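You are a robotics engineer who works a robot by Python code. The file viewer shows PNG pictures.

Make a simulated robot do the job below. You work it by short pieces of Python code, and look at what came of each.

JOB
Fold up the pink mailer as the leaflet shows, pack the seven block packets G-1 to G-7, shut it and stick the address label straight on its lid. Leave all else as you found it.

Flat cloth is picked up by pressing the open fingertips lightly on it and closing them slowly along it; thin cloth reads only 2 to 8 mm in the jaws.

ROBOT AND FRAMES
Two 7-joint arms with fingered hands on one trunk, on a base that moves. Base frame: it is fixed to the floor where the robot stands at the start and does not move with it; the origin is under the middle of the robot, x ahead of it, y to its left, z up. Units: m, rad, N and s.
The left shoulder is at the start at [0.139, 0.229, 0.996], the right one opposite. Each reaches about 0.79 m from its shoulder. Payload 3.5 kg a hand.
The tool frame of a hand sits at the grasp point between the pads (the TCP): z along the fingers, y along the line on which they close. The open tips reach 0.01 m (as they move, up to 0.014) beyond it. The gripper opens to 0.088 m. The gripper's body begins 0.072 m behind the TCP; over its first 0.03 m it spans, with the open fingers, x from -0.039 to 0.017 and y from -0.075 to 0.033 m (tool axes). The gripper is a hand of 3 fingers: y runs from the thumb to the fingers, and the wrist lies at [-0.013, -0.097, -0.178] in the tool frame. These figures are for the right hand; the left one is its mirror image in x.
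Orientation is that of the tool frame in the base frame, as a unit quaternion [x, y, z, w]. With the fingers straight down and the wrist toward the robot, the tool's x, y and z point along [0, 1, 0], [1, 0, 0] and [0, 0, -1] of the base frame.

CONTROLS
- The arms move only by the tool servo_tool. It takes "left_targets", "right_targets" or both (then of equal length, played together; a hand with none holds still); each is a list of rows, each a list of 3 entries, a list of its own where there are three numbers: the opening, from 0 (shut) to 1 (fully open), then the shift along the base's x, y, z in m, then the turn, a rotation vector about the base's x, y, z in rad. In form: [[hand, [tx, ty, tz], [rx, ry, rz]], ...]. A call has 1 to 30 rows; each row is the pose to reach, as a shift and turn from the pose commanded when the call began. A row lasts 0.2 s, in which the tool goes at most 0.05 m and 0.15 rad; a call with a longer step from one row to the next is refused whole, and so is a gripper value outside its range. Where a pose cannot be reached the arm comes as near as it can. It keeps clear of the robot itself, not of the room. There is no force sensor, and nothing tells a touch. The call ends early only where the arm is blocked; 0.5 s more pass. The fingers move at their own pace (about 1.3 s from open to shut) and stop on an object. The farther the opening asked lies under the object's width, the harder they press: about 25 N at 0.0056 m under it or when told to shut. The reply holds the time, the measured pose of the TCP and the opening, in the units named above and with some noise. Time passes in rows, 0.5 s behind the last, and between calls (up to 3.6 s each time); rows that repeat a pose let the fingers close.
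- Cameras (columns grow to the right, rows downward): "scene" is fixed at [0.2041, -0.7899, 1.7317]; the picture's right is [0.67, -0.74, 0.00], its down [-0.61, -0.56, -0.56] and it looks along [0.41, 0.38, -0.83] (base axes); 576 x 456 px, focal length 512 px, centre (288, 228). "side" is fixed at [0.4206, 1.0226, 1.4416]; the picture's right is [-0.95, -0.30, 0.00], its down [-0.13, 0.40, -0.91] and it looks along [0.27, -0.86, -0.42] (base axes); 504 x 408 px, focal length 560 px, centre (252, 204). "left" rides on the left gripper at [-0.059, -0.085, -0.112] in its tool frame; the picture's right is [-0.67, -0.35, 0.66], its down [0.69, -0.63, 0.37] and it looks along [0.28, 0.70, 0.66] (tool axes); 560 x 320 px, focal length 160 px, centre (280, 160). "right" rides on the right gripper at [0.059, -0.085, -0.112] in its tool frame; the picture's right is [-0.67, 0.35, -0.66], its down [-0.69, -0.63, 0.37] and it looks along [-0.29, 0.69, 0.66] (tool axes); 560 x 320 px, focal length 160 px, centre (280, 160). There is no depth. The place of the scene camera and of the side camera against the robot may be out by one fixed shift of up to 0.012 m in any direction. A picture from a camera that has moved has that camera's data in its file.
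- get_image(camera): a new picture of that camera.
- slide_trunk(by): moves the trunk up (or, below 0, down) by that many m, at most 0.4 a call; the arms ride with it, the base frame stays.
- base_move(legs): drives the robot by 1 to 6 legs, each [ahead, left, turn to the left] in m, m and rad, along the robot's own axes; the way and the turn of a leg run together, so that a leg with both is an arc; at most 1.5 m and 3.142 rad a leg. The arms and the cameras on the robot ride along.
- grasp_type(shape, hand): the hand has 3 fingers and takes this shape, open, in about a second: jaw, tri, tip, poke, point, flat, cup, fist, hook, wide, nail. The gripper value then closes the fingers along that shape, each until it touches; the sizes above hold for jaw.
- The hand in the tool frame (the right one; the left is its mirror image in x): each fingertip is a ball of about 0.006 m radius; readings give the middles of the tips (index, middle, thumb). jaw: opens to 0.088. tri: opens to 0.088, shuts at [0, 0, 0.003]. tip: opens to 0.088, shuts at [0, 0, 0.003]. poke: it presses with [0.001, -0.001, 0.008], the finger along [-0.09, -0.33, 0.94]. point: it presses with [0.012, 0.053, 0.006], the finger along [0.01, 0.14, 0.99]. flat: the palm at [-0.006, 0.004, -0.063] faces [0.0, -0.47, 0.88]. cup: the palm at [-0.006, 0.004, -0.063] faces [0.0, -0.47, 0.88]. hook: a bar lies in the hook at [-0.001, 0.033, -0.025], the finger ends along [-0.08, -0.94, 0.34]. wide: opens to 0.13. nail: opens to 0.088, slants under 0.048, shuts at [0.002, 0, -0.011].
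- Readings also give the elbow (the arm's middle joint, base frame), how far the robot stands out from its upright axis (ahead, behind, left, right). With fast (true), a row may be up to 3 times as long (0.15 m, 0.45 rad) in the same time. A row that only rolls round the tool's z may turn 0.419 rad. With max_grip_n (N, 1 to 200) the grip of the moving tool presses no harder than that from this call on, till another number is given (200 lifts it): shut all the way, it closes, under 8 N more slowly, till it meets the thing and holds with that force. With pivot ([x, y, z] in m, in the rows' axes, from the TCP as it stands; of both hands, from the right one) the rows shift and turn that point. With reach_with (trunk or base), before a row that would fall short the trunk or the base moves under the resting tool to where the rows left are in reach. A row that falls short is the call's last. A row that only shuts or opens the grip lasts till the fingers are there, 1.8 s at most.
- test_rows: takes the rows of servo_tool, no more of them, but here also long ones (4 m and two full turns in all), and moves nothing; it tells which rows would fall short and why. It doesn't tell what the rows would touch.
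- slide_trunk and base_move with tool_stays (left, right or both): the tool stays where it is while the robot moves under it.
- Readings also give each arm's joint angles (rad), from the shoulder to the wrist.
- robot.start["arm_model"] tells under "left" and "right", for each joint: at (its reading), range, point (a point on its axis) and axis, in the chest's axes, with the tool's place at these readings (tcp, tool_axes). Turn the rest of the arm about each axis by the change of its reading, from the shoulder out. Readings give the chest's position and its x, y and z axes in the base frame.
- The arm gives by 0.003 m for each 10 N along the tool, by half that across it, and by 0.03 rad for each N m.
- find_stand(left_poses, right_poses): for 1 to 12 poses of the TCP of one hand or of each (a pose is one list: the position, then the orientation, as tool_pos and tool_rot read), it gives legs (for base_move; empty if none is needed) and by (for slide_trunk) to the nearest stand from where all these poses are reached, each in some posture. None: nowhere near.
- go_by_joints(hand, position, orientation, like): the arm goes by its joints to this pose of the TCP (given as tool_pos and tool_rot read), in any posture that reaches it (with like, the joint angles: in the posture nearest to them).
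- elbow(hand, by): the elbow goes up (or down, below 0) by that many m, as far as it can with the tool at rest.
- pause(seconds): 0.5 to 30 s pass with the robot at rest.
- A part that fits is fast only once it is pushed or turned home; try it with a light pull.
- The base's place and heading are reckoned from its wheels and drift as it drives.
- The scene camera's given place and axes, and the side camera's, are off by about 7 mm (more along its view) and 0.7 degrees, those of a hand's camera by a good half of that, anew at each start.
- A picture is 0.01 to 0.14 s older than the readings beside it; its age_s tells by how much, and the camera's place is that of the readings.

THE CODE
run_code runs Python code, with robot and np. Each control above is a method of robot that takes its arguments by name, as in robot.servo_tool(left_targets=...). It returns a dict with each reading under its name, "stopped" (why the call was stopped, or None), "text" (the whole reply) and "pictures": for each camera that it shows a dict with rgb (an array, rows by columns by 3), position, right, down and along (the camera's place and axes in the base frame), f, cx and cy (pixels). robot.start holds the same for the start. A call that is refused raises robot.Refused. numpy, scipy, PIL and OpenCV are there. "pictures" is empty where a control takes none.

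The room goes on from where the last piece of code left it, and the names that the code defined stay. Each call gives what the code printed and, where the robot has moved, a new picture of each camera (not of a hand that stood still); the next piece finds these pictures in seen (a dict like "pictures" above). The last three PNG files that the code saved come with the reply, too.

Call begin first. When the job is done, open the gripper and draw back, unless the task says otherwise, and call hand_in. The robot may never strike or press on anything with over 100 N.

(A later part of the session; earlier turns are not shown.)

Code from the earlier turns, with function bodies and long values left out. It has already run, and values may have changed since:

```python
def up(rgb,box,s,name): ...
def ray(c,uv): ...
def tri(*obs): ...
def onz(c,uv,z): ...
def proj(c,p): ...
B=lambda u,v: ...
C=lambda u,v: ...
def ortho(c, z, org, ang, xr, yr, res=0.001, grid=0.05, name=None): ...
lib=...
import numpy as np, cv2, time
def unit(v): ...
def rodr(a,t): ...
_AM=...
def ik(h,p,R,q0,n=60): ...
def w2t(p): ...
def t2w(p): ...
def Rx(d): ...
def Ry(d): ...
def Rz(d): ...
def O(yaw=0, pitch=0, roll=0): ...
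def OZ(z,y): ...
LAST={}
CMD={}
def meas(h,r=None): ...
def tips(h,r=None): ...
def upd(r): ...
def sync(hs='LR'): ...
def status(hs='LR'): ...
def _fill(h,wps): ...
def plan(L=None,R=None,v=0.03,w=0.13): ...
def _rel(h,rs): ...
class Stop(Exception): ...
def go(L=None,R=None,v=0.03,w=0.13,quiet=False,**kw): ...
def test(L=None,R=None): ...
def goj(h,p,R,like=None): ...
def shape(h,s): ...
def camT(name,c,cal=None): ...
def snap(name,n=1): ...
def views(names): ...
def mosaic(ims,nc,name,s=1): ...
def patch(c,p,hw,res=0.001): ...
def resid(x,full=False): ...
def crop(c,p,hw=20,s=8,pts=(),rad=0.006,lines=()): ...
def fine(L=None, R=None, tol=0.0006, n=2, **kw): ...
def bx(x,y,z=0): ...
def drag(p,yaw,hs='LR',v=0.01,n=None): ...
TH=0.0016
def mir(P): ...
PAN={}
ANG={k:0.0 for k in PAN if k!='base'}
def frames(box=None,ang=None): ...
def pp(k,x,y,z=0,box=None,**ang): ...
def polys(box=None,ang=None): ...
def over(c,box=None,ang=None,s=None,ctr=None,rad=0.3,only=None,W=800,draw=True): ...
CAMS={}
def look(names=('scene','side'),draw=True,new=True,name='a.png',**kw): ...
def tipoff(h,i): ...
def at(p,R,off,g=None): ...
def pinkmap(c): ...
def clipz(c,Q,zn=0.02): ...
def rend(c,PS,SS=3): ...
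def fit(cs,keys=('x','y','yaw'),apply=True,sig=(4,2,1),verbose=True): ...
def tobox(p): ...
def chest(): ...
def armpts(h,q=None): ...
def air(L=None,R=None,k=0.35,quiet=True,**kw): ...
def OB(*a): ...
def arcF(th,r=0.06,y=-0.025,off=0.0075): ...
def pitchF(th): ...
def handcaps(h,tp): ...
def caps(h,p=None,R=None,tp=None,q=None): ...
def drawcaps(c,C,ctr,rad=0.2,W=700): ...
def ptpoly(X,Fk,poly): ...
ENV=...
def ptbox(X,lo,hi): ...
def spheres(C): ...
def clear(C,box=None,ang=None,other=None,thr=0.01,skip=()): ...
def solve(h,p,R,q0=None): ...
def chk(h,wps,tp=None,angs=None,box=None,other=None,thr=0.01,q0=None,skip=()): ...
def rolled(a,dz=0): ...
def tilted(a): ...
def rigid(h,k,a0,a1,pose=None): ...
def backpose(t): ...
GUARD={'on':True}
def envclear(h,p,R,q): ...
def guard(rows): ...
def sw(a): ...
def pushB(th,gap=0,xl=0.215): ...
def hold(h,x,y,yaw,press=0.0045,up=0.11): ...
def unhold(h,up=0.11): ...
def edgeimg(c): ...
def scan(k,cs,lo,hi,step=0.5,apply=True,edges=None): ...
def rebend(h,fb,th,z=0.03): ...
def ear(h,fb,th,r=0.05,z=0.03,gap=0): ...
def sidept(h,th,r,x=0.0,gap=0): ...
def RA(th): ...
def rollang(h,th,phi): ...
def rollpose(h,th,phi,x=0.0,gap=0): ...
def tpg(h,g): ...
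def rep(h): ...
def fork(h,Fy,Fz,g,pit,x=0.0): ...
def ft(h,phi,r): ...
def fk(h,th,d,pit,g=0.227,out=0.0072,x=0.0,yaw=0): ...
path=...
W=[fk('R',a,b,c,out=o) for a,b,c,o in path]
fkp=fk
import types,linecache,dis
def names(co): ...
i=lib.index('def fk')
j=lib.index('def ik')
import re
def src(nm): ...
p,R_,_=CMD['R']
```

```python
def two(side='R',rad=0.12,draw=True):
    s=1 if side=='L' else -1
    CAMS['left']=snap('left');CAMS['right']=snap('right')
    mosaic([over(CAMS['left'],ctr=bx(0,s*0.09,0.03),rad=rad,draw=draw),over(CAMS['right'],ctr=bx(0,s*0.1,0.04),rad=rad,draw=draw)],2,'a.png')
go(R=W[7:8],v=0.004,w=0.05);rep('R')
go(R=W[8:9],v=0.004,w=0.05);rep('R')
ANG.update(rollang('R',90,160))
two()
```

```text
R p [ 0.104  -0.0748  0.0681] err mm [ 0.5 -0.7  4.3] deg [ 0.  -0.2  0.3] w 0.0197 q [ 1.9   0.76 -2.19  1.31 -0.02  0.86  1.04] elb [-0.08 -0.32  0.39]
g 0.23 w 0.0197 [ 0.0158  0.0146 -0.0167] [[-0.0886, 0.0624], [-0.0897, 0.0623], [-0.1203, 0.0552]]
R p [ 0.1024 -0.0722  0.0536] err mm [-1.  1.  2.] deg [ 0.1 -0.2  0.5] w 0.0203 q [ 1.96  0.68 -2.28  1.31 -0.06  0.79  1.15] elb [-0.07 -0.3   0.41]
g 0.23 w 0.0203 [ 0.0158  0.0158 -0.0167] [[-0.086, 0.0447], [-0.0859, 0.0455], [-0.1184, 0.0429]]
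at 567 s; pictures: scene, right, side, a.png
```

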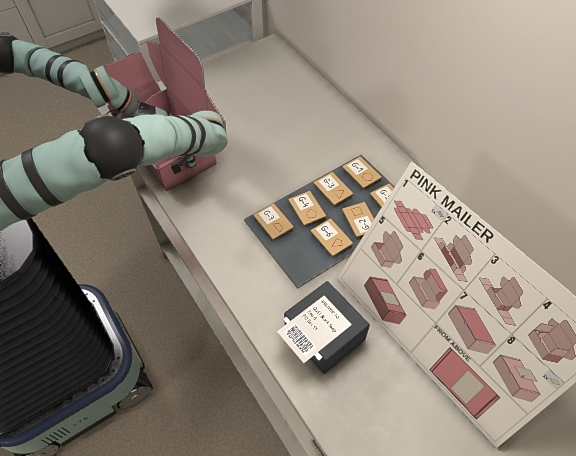

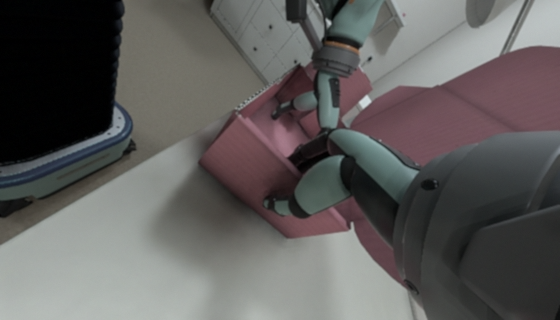

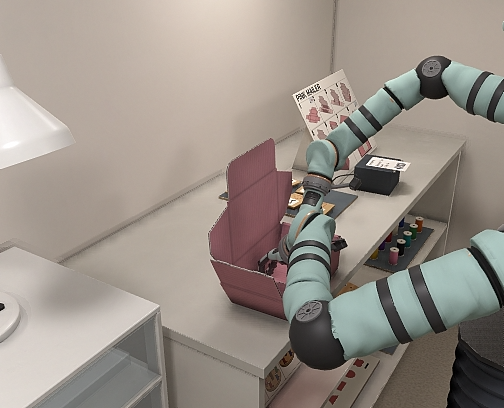

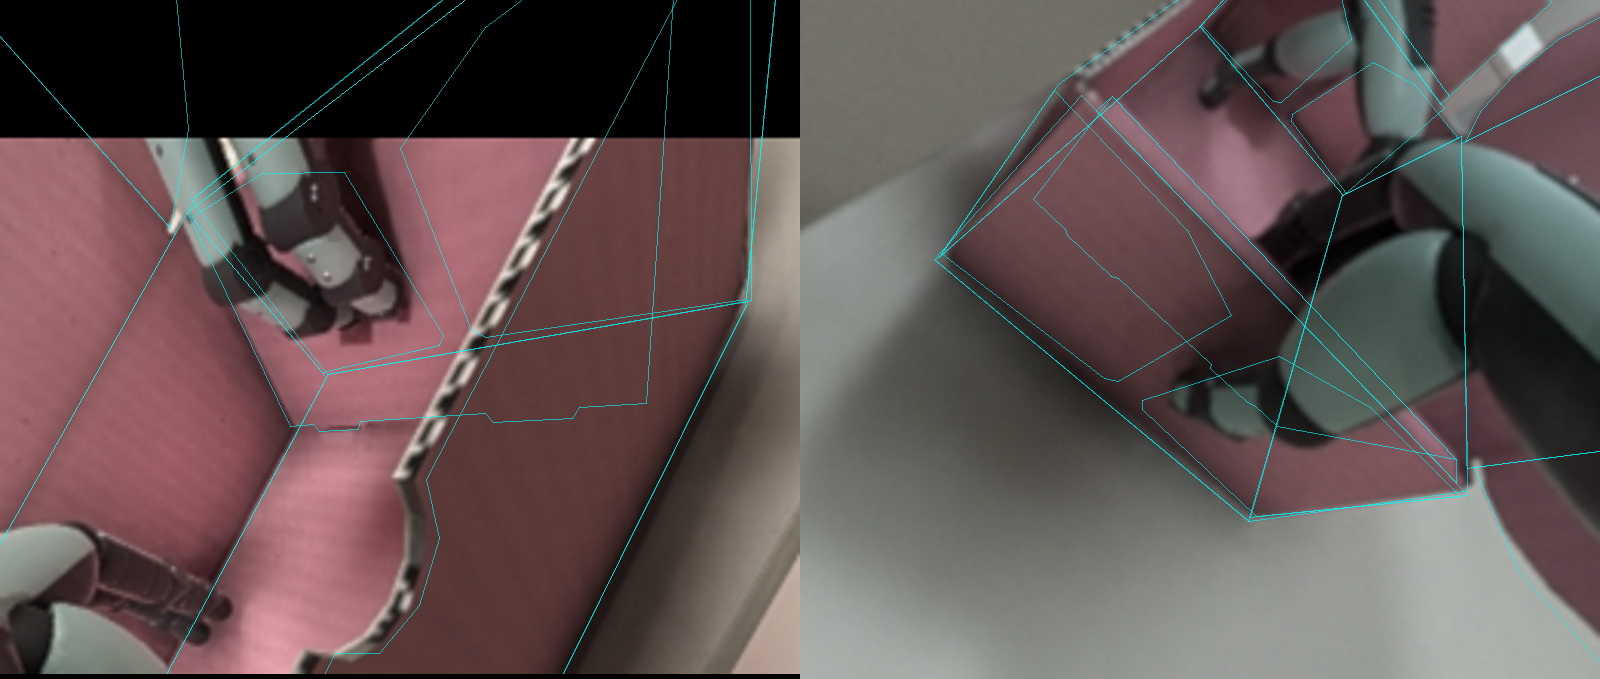

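```python
go(R=W[9:10],v=0.004,w=0.05);rep('R')
wl=fkp('R',90,0.050,0,g=0.12)
go(R=[wl],v=0.004,max_grip_n=20);rep('R')
go(R=[(wl[0],wl[1],0.0)]*3);rep('R')
ANG.update(rollang('R',90,180));ANG['F']=89
two()
```

```text
R p [ 0.1026 -0.0719  0.0448] err mm [-0.8  1.   2.3] deg [ 0.1 -0.2  0.4] w 0.0207 q [ 1.96  0.65 -2.29  1.3  -0.13  0.76  1.25] elb [-0.07 -0.29  0.41]
g 0.23 w 0.0207 [ 0.0162  0.0158 -0.0167] [[-0.0855, 0.0362], [-0.0858, 0.0356], [-0.1184, 0.0353]]
R p [ 0.1039 -0.0765  0.0452] err mm [0.3 1.2 2.7] deg [ 0.3 -0.3  0.3] w 0.0192 q [ 1.96  0.66 -2.28  1.3  -0.14  0.77  1.24] elb [-0.07 -0.29  0.4 ]
g 0.12 w 0.0192 [ 0.0173  0.017  -0.0129] [[-0.089, 0.0357], [-0.0892, 0.0364], [-0.1192, 0.0371]]
R p [ 0.1036 -0.0765  0.0452] err mm [-0.   1.1  2.7] deg [ 0.1 -0.2  0.4] w 0.0192 q [ 1.96  0.66 -2.29  1.3  -0.14  0.77  1.24] elb [-0.07 -0.29  0.4 ]
g 0.0 w 0.0192 [ 0.0165  0.017  -0.0129] [[-0.0898, 0.0361], [-0.0893, 0.0364], [-0.1192, 0.0371]]
at 573 s; pictures: scene, right, side, a.png
```

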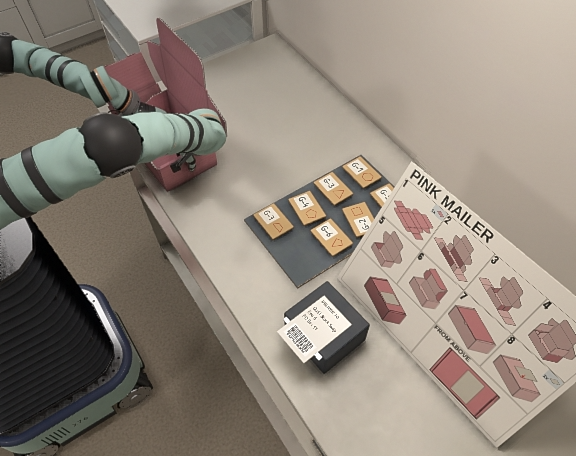

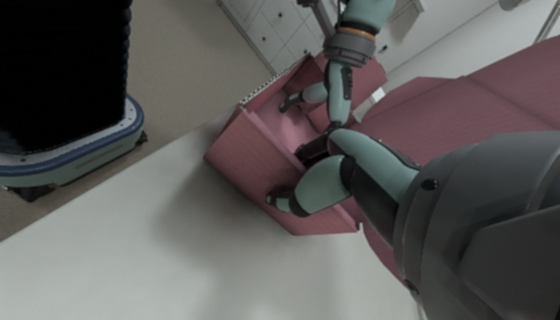

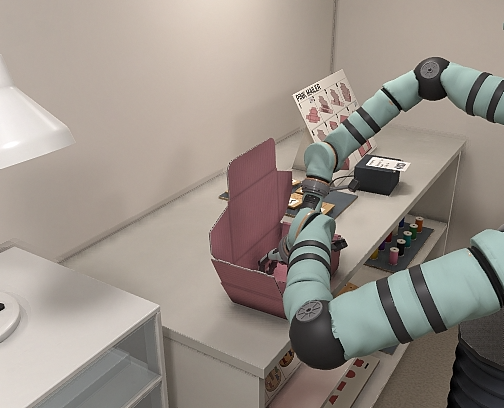

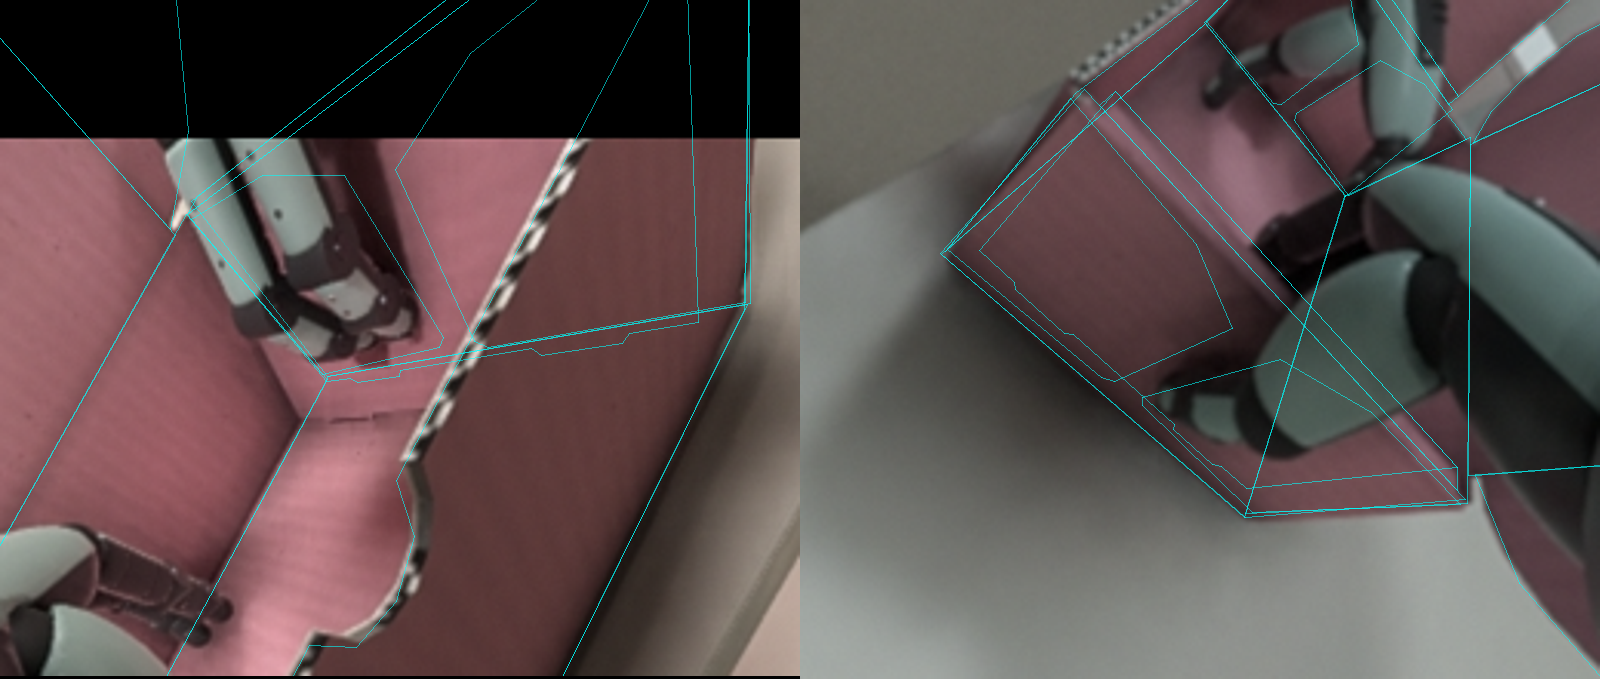

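```python
c=snap('left',4);CAMS['left']=c
ims=[]
ims.append(over(c,ctr=bx(0.02,-0.09,0.015),rad=0.06,draw=False))
ANG.update(rollang('R',90,164))
ims.append(over(c,ctr=bx(0.02,-0.09,0.015),rad=0.06))
mosaic(ims,2,'a.png')
print(PAN['IR'],PAN['TR'],PAN['SR'],PAN['eBR'],PAN['F'])
```

```text
('TR', (0, -0.202), (-1, 0), [(-0.066, -0.202), (-0.063, -0.281), (-0.049, -0.281), (-0.047, -0.284), (-0.026, -0.284), (-0.024, -0.281), (0.024, -0.281), (0.026, -0.284), (0.047, -0.284), (0.049, -0.281), (0.063, -0.281), (0.066, -0.202)]) ('SR', (0, -0.195), (-1, 0), [(-0.066, -0.195), (-0.066, -0.202), (0.066, -0.202), (0.066, -0.195)]) ('base', (0, -0.112), (-1, 0), [(-0.07, -0.112), (-0.07, -0.195), (0.07, -0.195), (0.07, -0.112)]) ('B', (0, -0.1105), (-1, 0), [(0.0725, -0.1105), (0.0725, -0.172), (0.076, -0.1755), (0.133, -0.1755), (0.145, -0.151), (0.149, -0.1105)]) ('base', (-0.0695, 0), (0, 1), [(-0.0695, -0.1105), (-0.0695, 0.1105), (-0.149, 0.1105), (-0.149, 0.011), (-0.141, 0.008), (-0.138, 0), (-0.141, -0.008), (-0.149, -0.011), (-0.149, -0.1105)])
at 575 s; pictures: a.png
```

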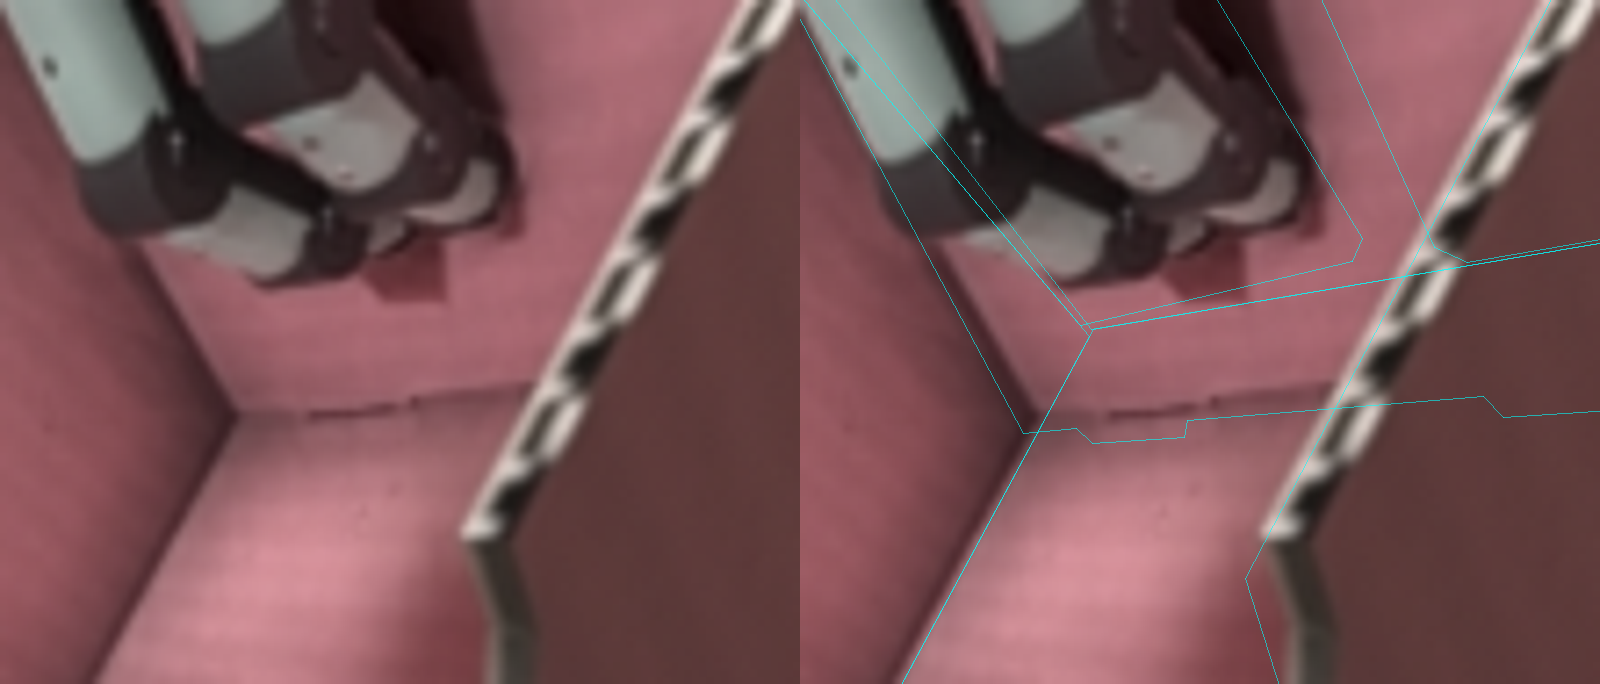

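```python
def tw(h,psi,z=0.035,yt=0.1185,ty=-0.0129,g=0.0,x=0.0):
    s=1 if h=='L' else -1
    R_=OB(-s*(90-psi),0)
    return at(bx(x-0.013*np.sin(np.radians(psi)),s*yt,z),R_,[0,ty,0.004],g)
for psi in (12,22):
    go(R=[tw('R',psi)],v=0.004,w=0.05);rep('R')
c=snap('left',2);CAMS['left']=c
ANG.update(rollang('R',90,175))
mosaic([over(c,ctr=bx(0.02,-0.09,0.015),rad=0.06,draw=False),over(c,ctr=bx(0.02,-0.09,0.015),rad=0.06)],2,'a.png')
```

```text
R p [ 0.1028 -0.0781  0.0459] err mm [-0.8 -2.   0.6] deg [ 0.  -0.1  0.3] w 0.015 q [ 2.    0.69 -2.32  1.43 -0.02  0.54  1.43] elb [-0.07 -0.29  0.42]
g 0.0 w 0.015 [ 0.0098  0.0144 -0.0109] [[-0.0971, 0.0376], [-0.0955, 0.0374], [-0.1191, 0.0387]]
R p [ 0.1028 -0.0795  0.0435] err mm [-0.7 -2.8 -1.8] deg [-0.1  0.2  0.1] w 0.0132 q [ 2.04  0.7  -2.35  1.51  0.08  0.35  1.57] elb [-0.08 -0.3   0.43]
g 0.0 w 0.0132 [ 0.0071  0.0123 -0.009 ] [[-0.1009, 0.0363], [-0.1012, 0.0346], [-0.1187, 0.0366]]
at 580 s; pictures: scene, right, side, a.png
```

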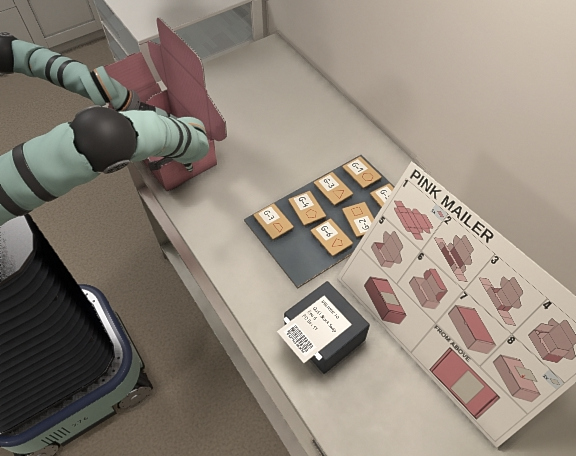

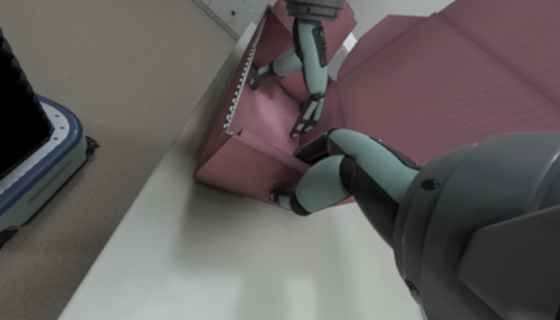

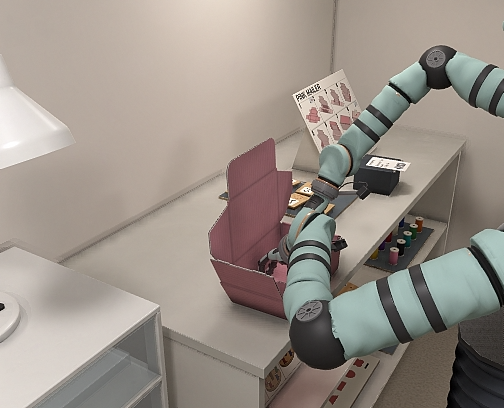

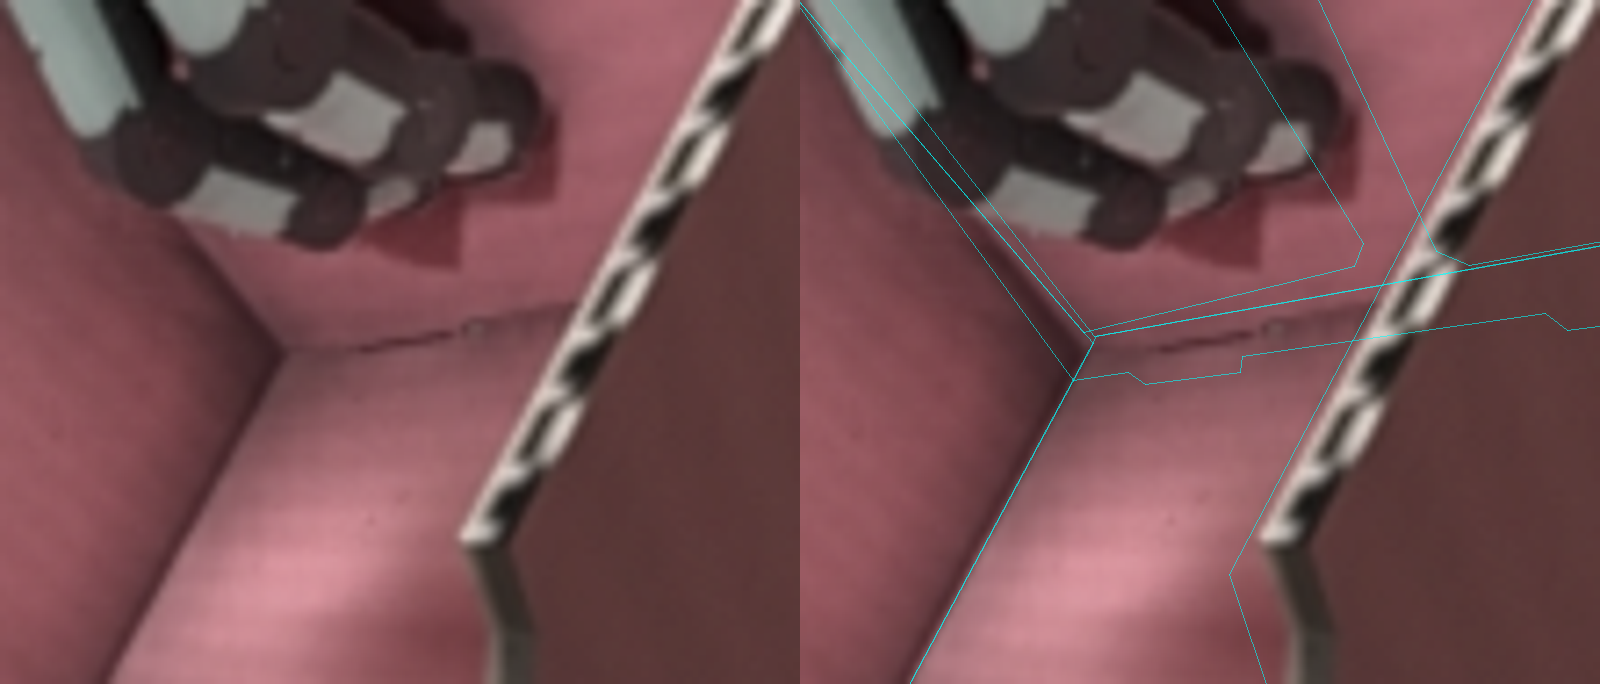

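```python
p,R_,_=CMD['R']
go(R=[(p,R_,0.2),(p,R_,0.35),(p,R_,0.5),(p,R_,0.5)]);rep('R')
c=snap('left',3);CAMS['left']=c
ANG.update(rollang('R',90,180))
mosaic([over(c,ctr=bx(0.02,-0.09,0.015),rad=0.06,draw=False),over(c,ctr=bx(0.02,-0.09,0.015),rad=0.06)],2,'a.png')
```

```text
R p [ 0.1024 -0.0781  0.0475] err mm [-1.1 -1.3  2.2] deg [-0.1  0.1  0. ] w 0.0419 q [ 2.04  0.7  -2.35  1.52  0.08  0.35  1.57] elb [-0.08 -0.3   0.43]
g 0.5 w 0.0419 [ 0.0267  0.0286 -0.0283] [[-0.0816, 0.0372], [-0.085, 0.0383], [-0.1341, 0.0381]]
at 586 s; pictures: scene, right, side, a.png
```

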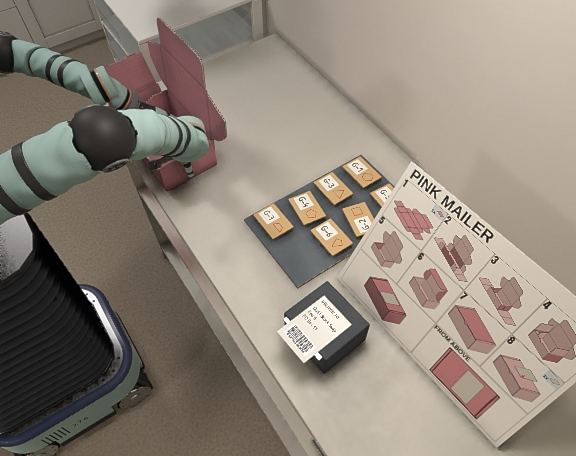

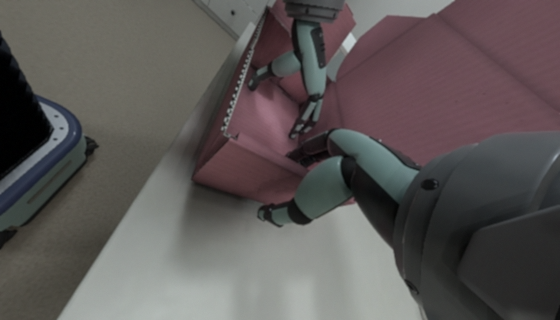

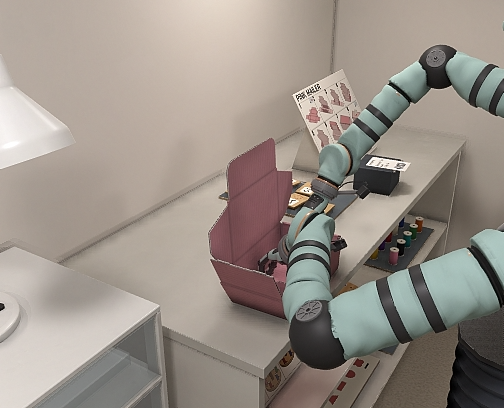

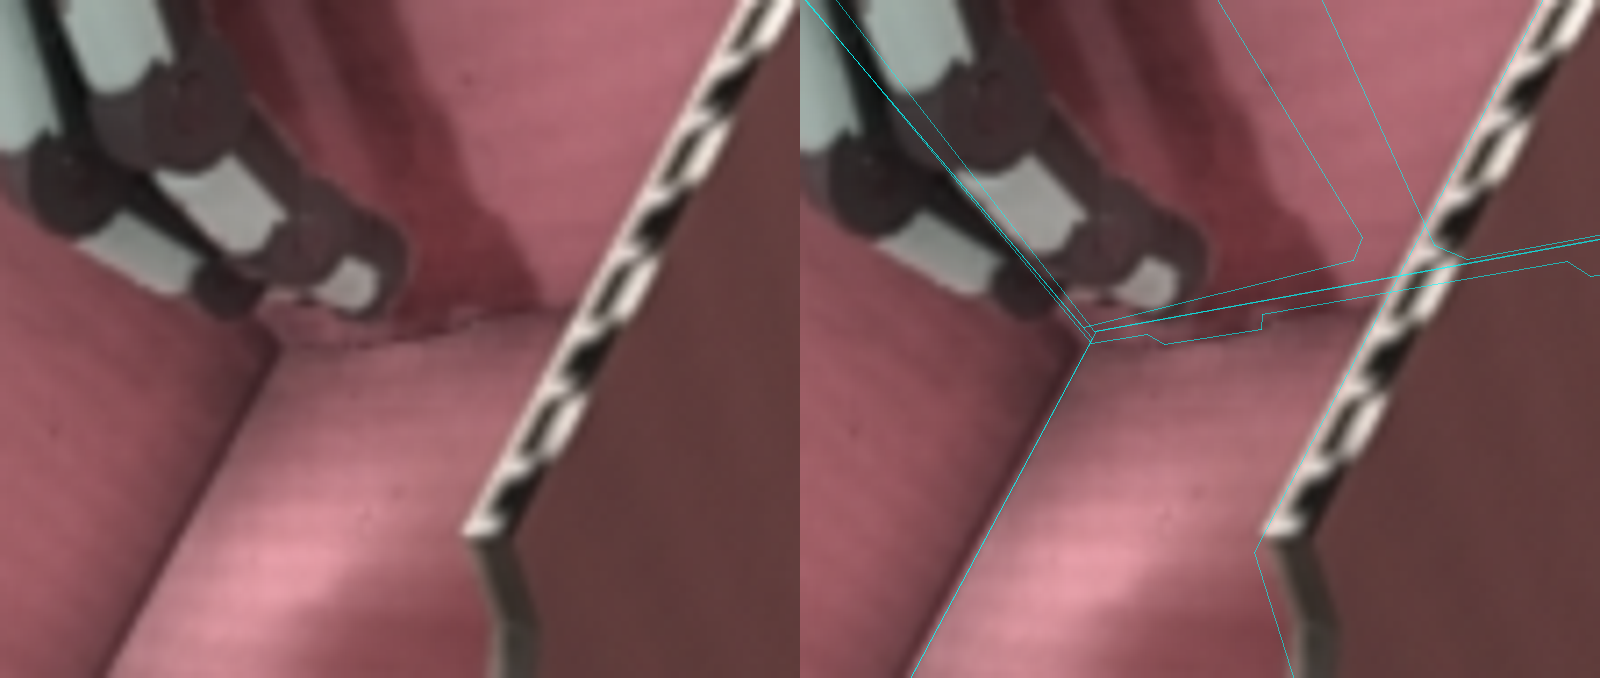

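```python
p,R_,_=CMD['R']
go(R=[(p+[0,0,0.075],R_,0.5),(p+[-0.01,-0.05,0.10],OB(60,10),0.7),(bx(-0.02,-0.26,0.14),OB(40,5),1.0)],v=0.02)
unhold('L',0.12)
print(test(L=[(bx(-0.02,0.12,0.20),OB(-45,20)),(bx(-0.01,0.25,0.19),OB(-80,40))])['text'])
chk('L',[(bx(-0.02,0.08,0.19),OB(-40,15)),(bx(-0.02,0.16,0.21),OB(-55,20)),(bx(-0.01,0.27,0.19),OB(-80,35))],thr=0.03)
```

```text
R p [ 0.0922 -0.2349  0.1474] err mm [ 0.6 -3.9  1.1] deg [0.1 0.2 0.4] w 0.0861 q [ 2.35  1.22 -2.56  1.87 -0.26  0.18  2.13] elb [-0.18 -0.42  0.5 ]
every row is in reach
left fingertips at the last pose, as now bent (base frame): [[0.694, 0.242, 1.002], [0.708, 0.239, 1.001], [0.701, 0.318, 0.939]]
every row is in reach
left fingertips at the last pose, as now bent (base frame): [[0.694, 0.242, 1.002], [0.708, 0.239, 1.001], [0.701, 0.318, 0.939]]
0  [ 1.1  1.1 -0.7  2.1  1.3 -1.3  0.9] 
1  [ 0.9  1.3 -0.5  2.   1.9 -0.9  0.1] 
2  [ 0.7  1.2 -0.2  1.4  2.8 -1.5 -0.8]
at 594 s; pictures: scene, right, left, side
```

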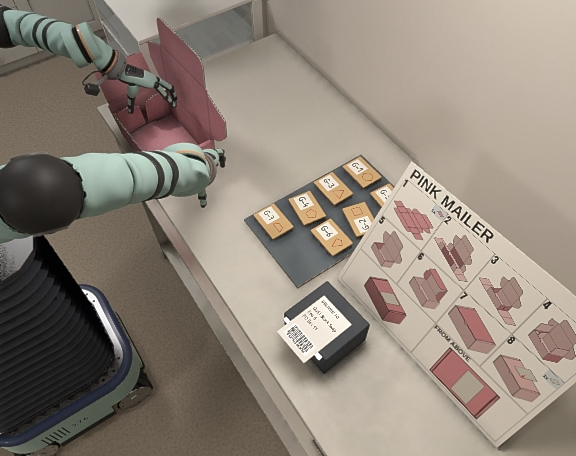

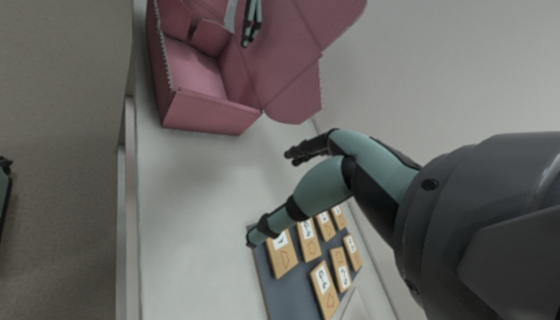

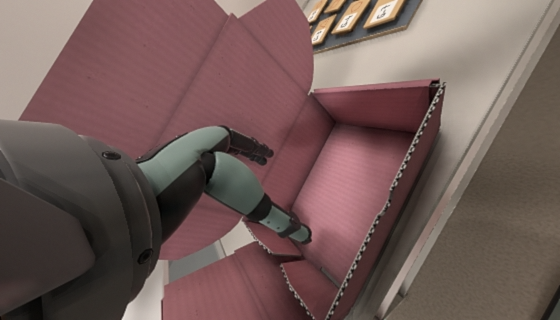

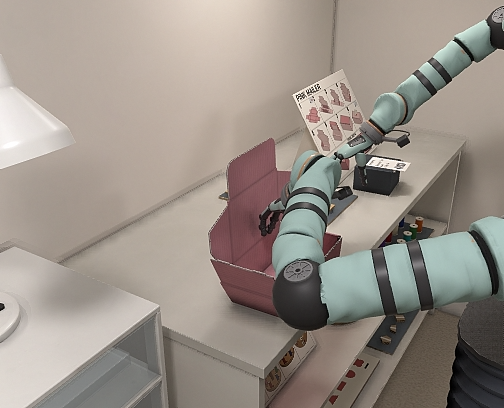

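```python
go(L=[(bx(-0.02,0.08,0.19),OB(-40,15)),(bx(-0.02,0.16,0.21),OB(-55,20)),(bx(-0.01,0.27,0.19),OB(-80,35))],R=[(np.array([0.03,-0.30,0.22]),OB(30,5)),(np.array([0.0,-0.32,0.26]),OB(25,5))])
q,e=solve('R',CMD['R'][0],CMD['R'][1],[1.0,1.1,-0.7,1.7,2.0,-1.2,-0.5]);print(q,e)
q2,e=solve('R',bx(0.002,-0.032,0.005),OB(25,1.5),q);print(q2,e)
print(_AM['right']['rg'].T)
cs=[snap(n) for n in ('scene','side','left','right')]
fit(cs,('x','y','yaw','F','B','SL'))
look(('scene','side','left','right'),rad=0.22)
```

```text
L p [0.0718 0.3002 0.1955] err mm [-2.   1.4 -0.8] deg [-0.3 -0.5 -0. ] w 0.0826 q [ 0.67  1.1  -0.1   1.42  2.76 -1.62 -0.71] elb [-0.24  0.48  0.22]
R p [ 0.0012 -0.3245  0.2625] err mm [ 1.2 -4.5  2.5] deg [0.  0.1 0.4] w 0.0861 q [ 2.85  1.99 -2.51  2.16 -1.7   1.01  3.02] elb [-0.34 -0.53  0.42]
[ 0.8307  1.9759 -0.495   2.1558  2.1043 -0.8845  0.3822] 0.00017769469352092607
[ 1.1262  0.5227 -1.0202  1.6077  0.9747 -1.3345  1.153 ] 2.9176765391332118e-05
[[-1.1519 -0.4014 -2.5656  0.0349 -2.8623 -2.8623 -3.002 ]
 [ 2.9671  2.5656  2.5656  2.5133  2.8623  2.8623  3.002 ]]
fit [0.0998 0.0291 0.0063] {'yaw': 3.1, 'pitch': 0.0, 'roll': 0.0} {'F': 91.5, 'B': 87.5, 'SL': 59.3} rms 0.149
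at 597 s; pictures: scene, right, left, side, a.png
```

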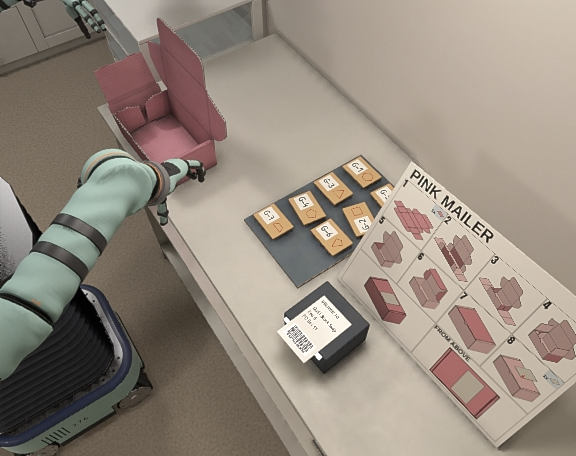

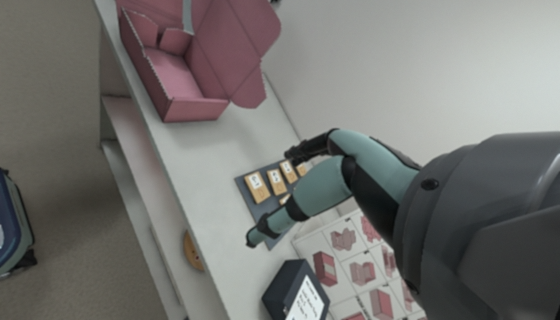

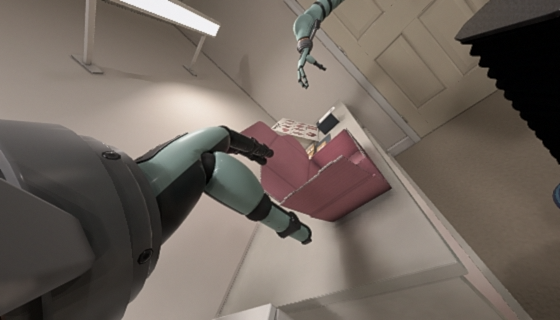

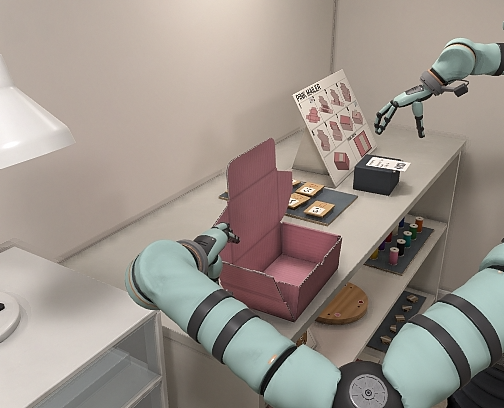

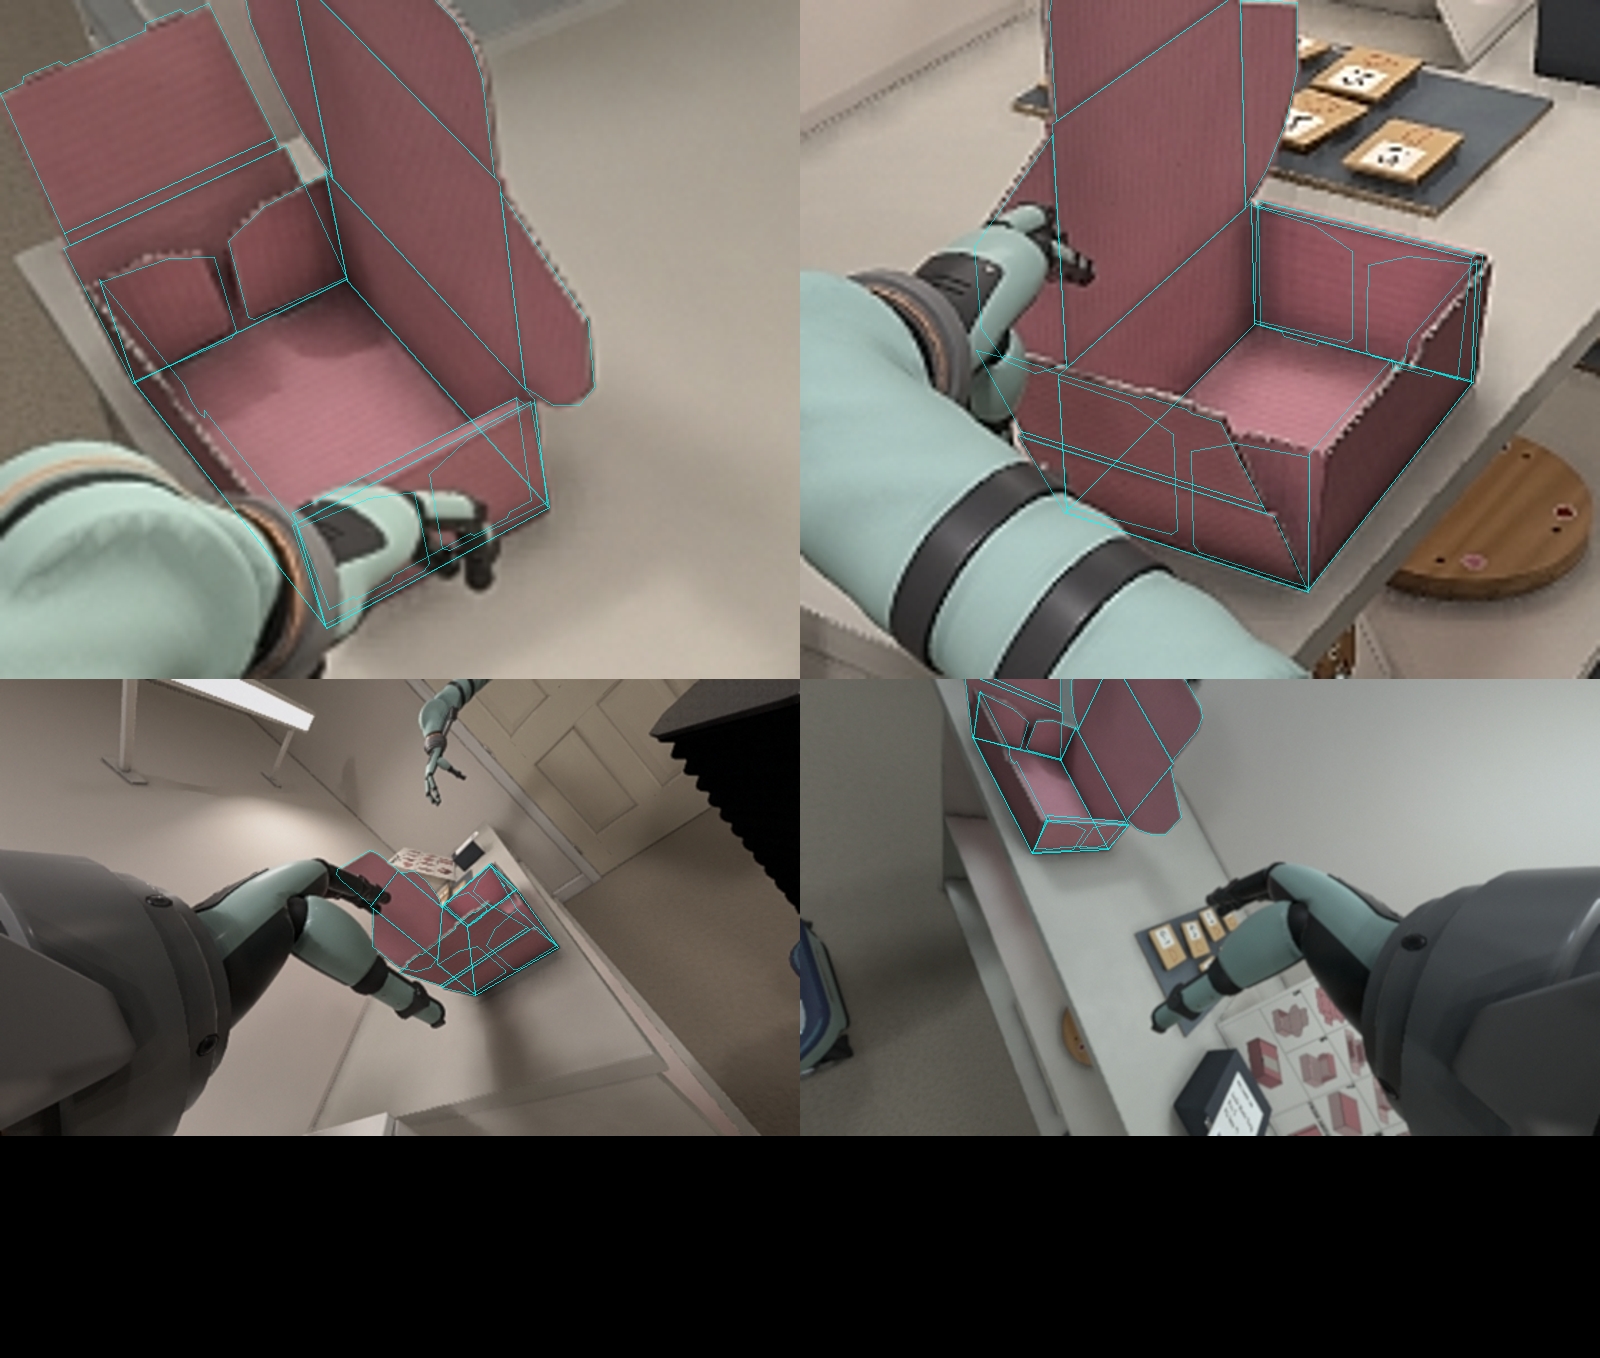

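```python
ANG['F']=89.5
go(R=(np.array([-0.02,-0.33,0.29]),OB(30,5)))
p=np.array([-0.01,-0.33,0.29]);q,e=solve('R',p,OB(30,5),[1.0,1.1,-0.7,1.7,2.0,-1.2,-0.5]);print(q,e)
goj('R',p,OB(30,5),like=q);sync('R')
```

```text
R p [-0.0197 -0.3326  0.2904] err mm [ 0.3 -2.6  0.4] deg [ 0.2 -0.   0.2] w 0.0861 q [ 2.88  2.08 -2.39  2.14 -1.64  1.21  2.8 ] elb [-0.36 -0.53  0.4 ]
[ 0.8172  2.0688 -0.4615  2.0908  2.3903 -0.9094  0.1075] 0.00023883750606521156
R p [-0.0093 -0.3296  0.2907] err mm [0.7 0.4 0.7] deg [0.1 0.  0.1] w 0.0863 q [ 0.86  2.08 -0.49  2.1   2.4  -0.91  0.1 ] elb [-0.37 -0.51  0.46]
at 602 s; pictures: scene, right, side
```

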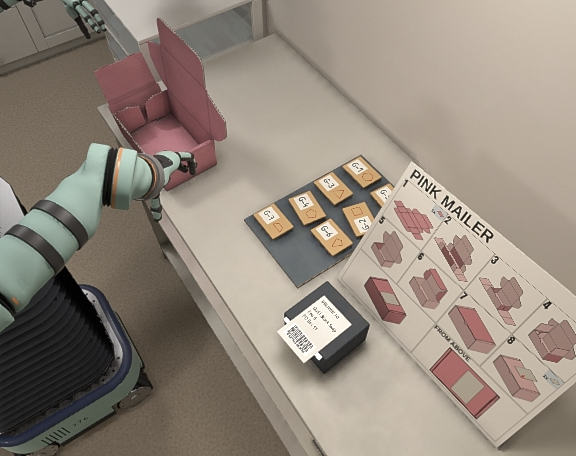

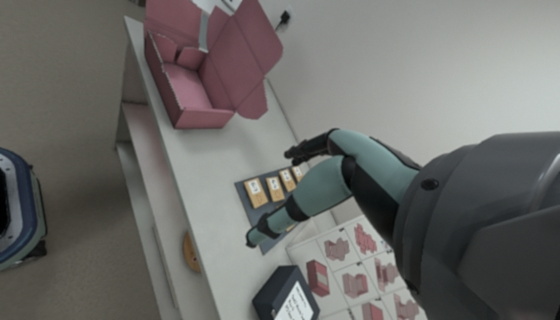

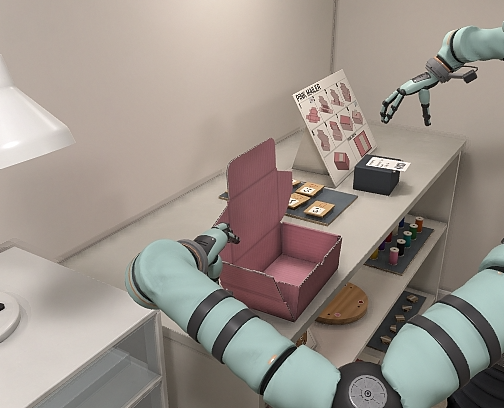

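```python
def roll1(h,th,phi,gap=0,g=0.75):
    s=1 if h=='L' else -1
    Fp=tobox(pp('I'+h,0,s*(0.202+0.055),-(TH/2+0.0062+gap),**rollang(h,th,phi)));Fy,Fz=abs(Fp[1]),Fp[2]
    D=0.012+0.088*g
    pit=min(50,np.degrees(np.arccos(np.clip((0.1195-Fy)/D,-1,1))),np.degrees(np.arcsin(np.clip((Fz-0.025)/D,-1,1))))
    return fork(h,Fy,Fz,g,pit)
S1=[(59,0,0.035),(59,0,0.008),(66,0,0),(75,0,0),(83,0,0),(90,0,0)]+[(90,ph,0) for ph in (10,20,30,42,55,62,70,80,90,100,110,120,126)]
W1=[roll1('L',*s) for s in S1]
hp=(bx(0.002,-0.032,0.008),OB(25,1.5))
chk('R',[(bx(0.002,-0.1,0.17),OB(25,1.5)),(bx(0.002,-0.032,0.12),OB(25,1.5)),(bx(0.002,-0.032,0.07),OB(25,1.5)),hp],thr=0.012)
qh,e=solve('R',*hp,q2)
chk('L',W1,tp=tpg('L',0.75),angs=[rollang('L',s[0],s[1]) for s in S1],other=caps('R',hp[0],hp[1],None,qh),thr=0.012,skip=('IL',))
print(test(L=W1)['text'][:200])
```

```text
0  [ 1.3  0.8 -0.9  1.8  1.5 -1.6  1.2] 
1  [ 1.3  0.6 -1.   1.7  1.3 -1.6  1.3] 
2  [ 1.2  0.6 -1.   1.7  1.1 -1.5  1.2] 
3  [ 1.1  0.5 -1.   1.6  1.  -1.3  1.2] base/tip2 -1, table/tip2 0
0  [ 0.8  0.7  0.1  0.9  2.8 -2.2 -0.8] 
1  [ 0.8  0.6  0.1  1.   2.8 -2.1 -0.8] 
2  [ 0.7  0.6  0.1  1.1  2.7 -2.  -0.8] 
3  [ 0.7  0.6  0.1  1.1  2.7 -2.  -0.7] 
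4  [ 0.7  0.6  0.1  1.2  2.6 -1.9 -0.7] 
5  [ 0.7  0.5  0.1  1.2  2.6 -1.9 -0.7] 
6  [ 0.7  0.5  0.   1.2  2.5 -1.8 -0.7] 
7  [ 0.7  0.5  0.   1.3  2.5 -1.8 -0.7] 
8  [ 0.7  0.5  0.   1.3  2.5 -1.8 -0.7] 
9  [ 0.7  0.5  0.   1.3  2.5 -1.8 -0.8] SL/tip2 9, TL/tip2 10
10  [ 0.8  0.4  0.   1.3  2.4 -1.8 -0.8] eFL/tip2 6, eBL/tip2 7, SL/tip2 1, TL/tip2 9
11  [ 0.8  0.5 -0.   1.3  2.3 -1.7 -0.7] eFL/tip2 5, eBL/tip2 7, SL/tip2 0, TL/tip2 9
12  [ 0.8  0.5 -0.1  1.3  2.3 -1.7 -0.7] eFL/tip2 4, eBL/tip2 7, SL/tip2 0, TL/tip2 10
13  [ 0.8  0.5 -0.1  1.4  2.2 -1.7 -0.6] eFL/tip2 3, eBL/tip2 6, SL/tip2 0, TL/tip2 11
14  [ 0.8  0.5 -0.1  1.4  2.2 -1.7 -0.6] eFL/tip2 3, eBL/tip2 6, SL/tip2 0
15  [ 0.8  0.5 -0.1  1.4  2.1 -1.7 -0.6] eFL/tip2 3, eBL/tip2 6, SL/tip2 0
16  [ 0.8  0.5 -0.1  1.3  2.2 -1.7 -0.7] eFL/tip2 3, eBL/tip2 6, SL/tip2 0
17  [ 0.8  0.5 -0.1  1.3  2.2 -1.7 -0.7] eFL/tip2 5, eBL/tip2 7, SL/tip2 3
18  [ 0.8  0.5 -0.2  1.3  2.1 -1.7 -0.7] eFL/tip2 11, eBL/tip2 12, SL/tip2 8, TL/palm 11
every row is in reach
left fingertips at the last pose, as now bent (base frame): [[0.664, 0.081, 0.846], [0.678, 0.076, 0.845], [0.687, 0.168, 0.805]]
every row is in reach
left fingertips at the last pose, as now bent (base frame): [[0.664, 0.081, 0.846], [0.678, 0.076, 0.845], [0.687, 0.168, 0.805]]
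at 602 s; pictures: scene, side
```

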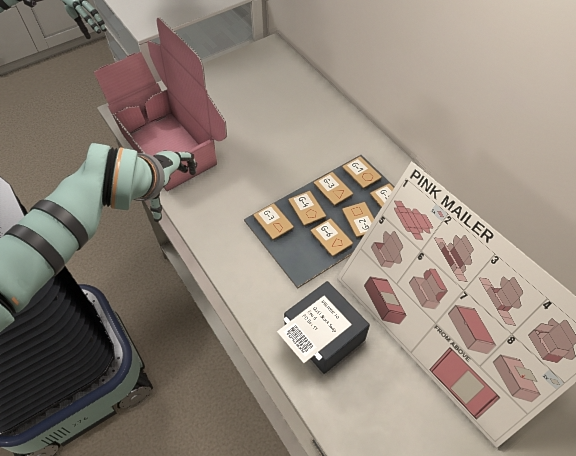

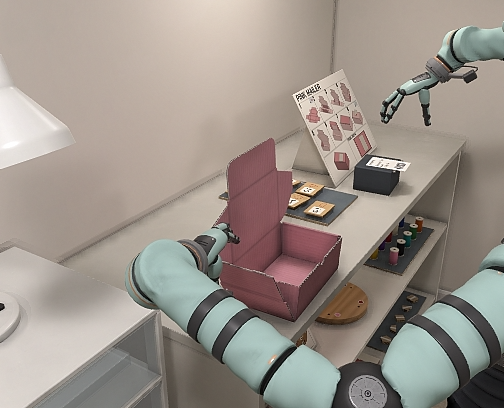

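```python
go(R=[(np.array([0.05,-0.2,0.22]),OB(25,1.5)),(bx(0.002,-0.1,0.17),OB(25,1.5))],quiet=True)
hold('R',0.002,-0.032,25,up=0.12)
p,R_,_=CMD['L'];go(L=[(p,R_,0.75)]*3,quiet=True);rep('L')
air(L=W1[0],k=0.5,quiet=False)
air(L=W1[1],k=0.5,quiet=False)
go(L=W1[2:6],v=0.02);rep('L')
ANG['SL']=90
look(('scene','side','left','right'),rad=0.2,ctr=bx(0,0.08,0.06))
```

```text
R p [ 0.105  -0.0034  0.0154] err mm [ 1.6 -0.7  4.1] deg [ 0.  -0.4  0.1] w 0.0863 q [ 1.16  0.55 -1.06  1.62  0.99 -1.32  1.18] elb [-0.11 -0.32  0.19]
[0.0076 0.0075 0.0062]
g 0.75 w 0.0669 [ 0.0383  0.0397 -0.0386] [[0.2384, 0.2105], [0.2396, 0.2113], [0.3013, 0.1665]]
L p [0.0833 0.2787 0.0792] err mm [-1.  -0.4 -2.1] deg [-0.  -0.2  0.3] w 0.0669 q [ 0.76  0.65  0.12  0.89  2.82 -2.22 -0.78] elb [-0.19  0.39  0.14]
L p [0.0856 0.256  0.0954] err mm [0.1 0.  0.2] deg [ 0.2 -0.1 -0.3] w 0.0669 q [ 0.75  0.63  0.12  1.    2.77 -2.13 -0.74] elb [-0.19  0.39  0.13]
L p [0.0893 0.1762 0.1247] err mm [-0.6  0.7  1. ] deg [-0.1  0.1 -0.1] w 0.0664 q [ 0.74  0.5   0.12  1.25  2.55 -1.92 -0.68] elb [-0.19  0.35  0.11]
g 0.75 w 0.0664 [ 0.0374  0.0397 -0.0386] [[0.1201, 0.1443], [0.1191, 0.1465], [0.1698, 0.0868]]
at 615 s; pictures: scene, right, left, side, a.png
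```

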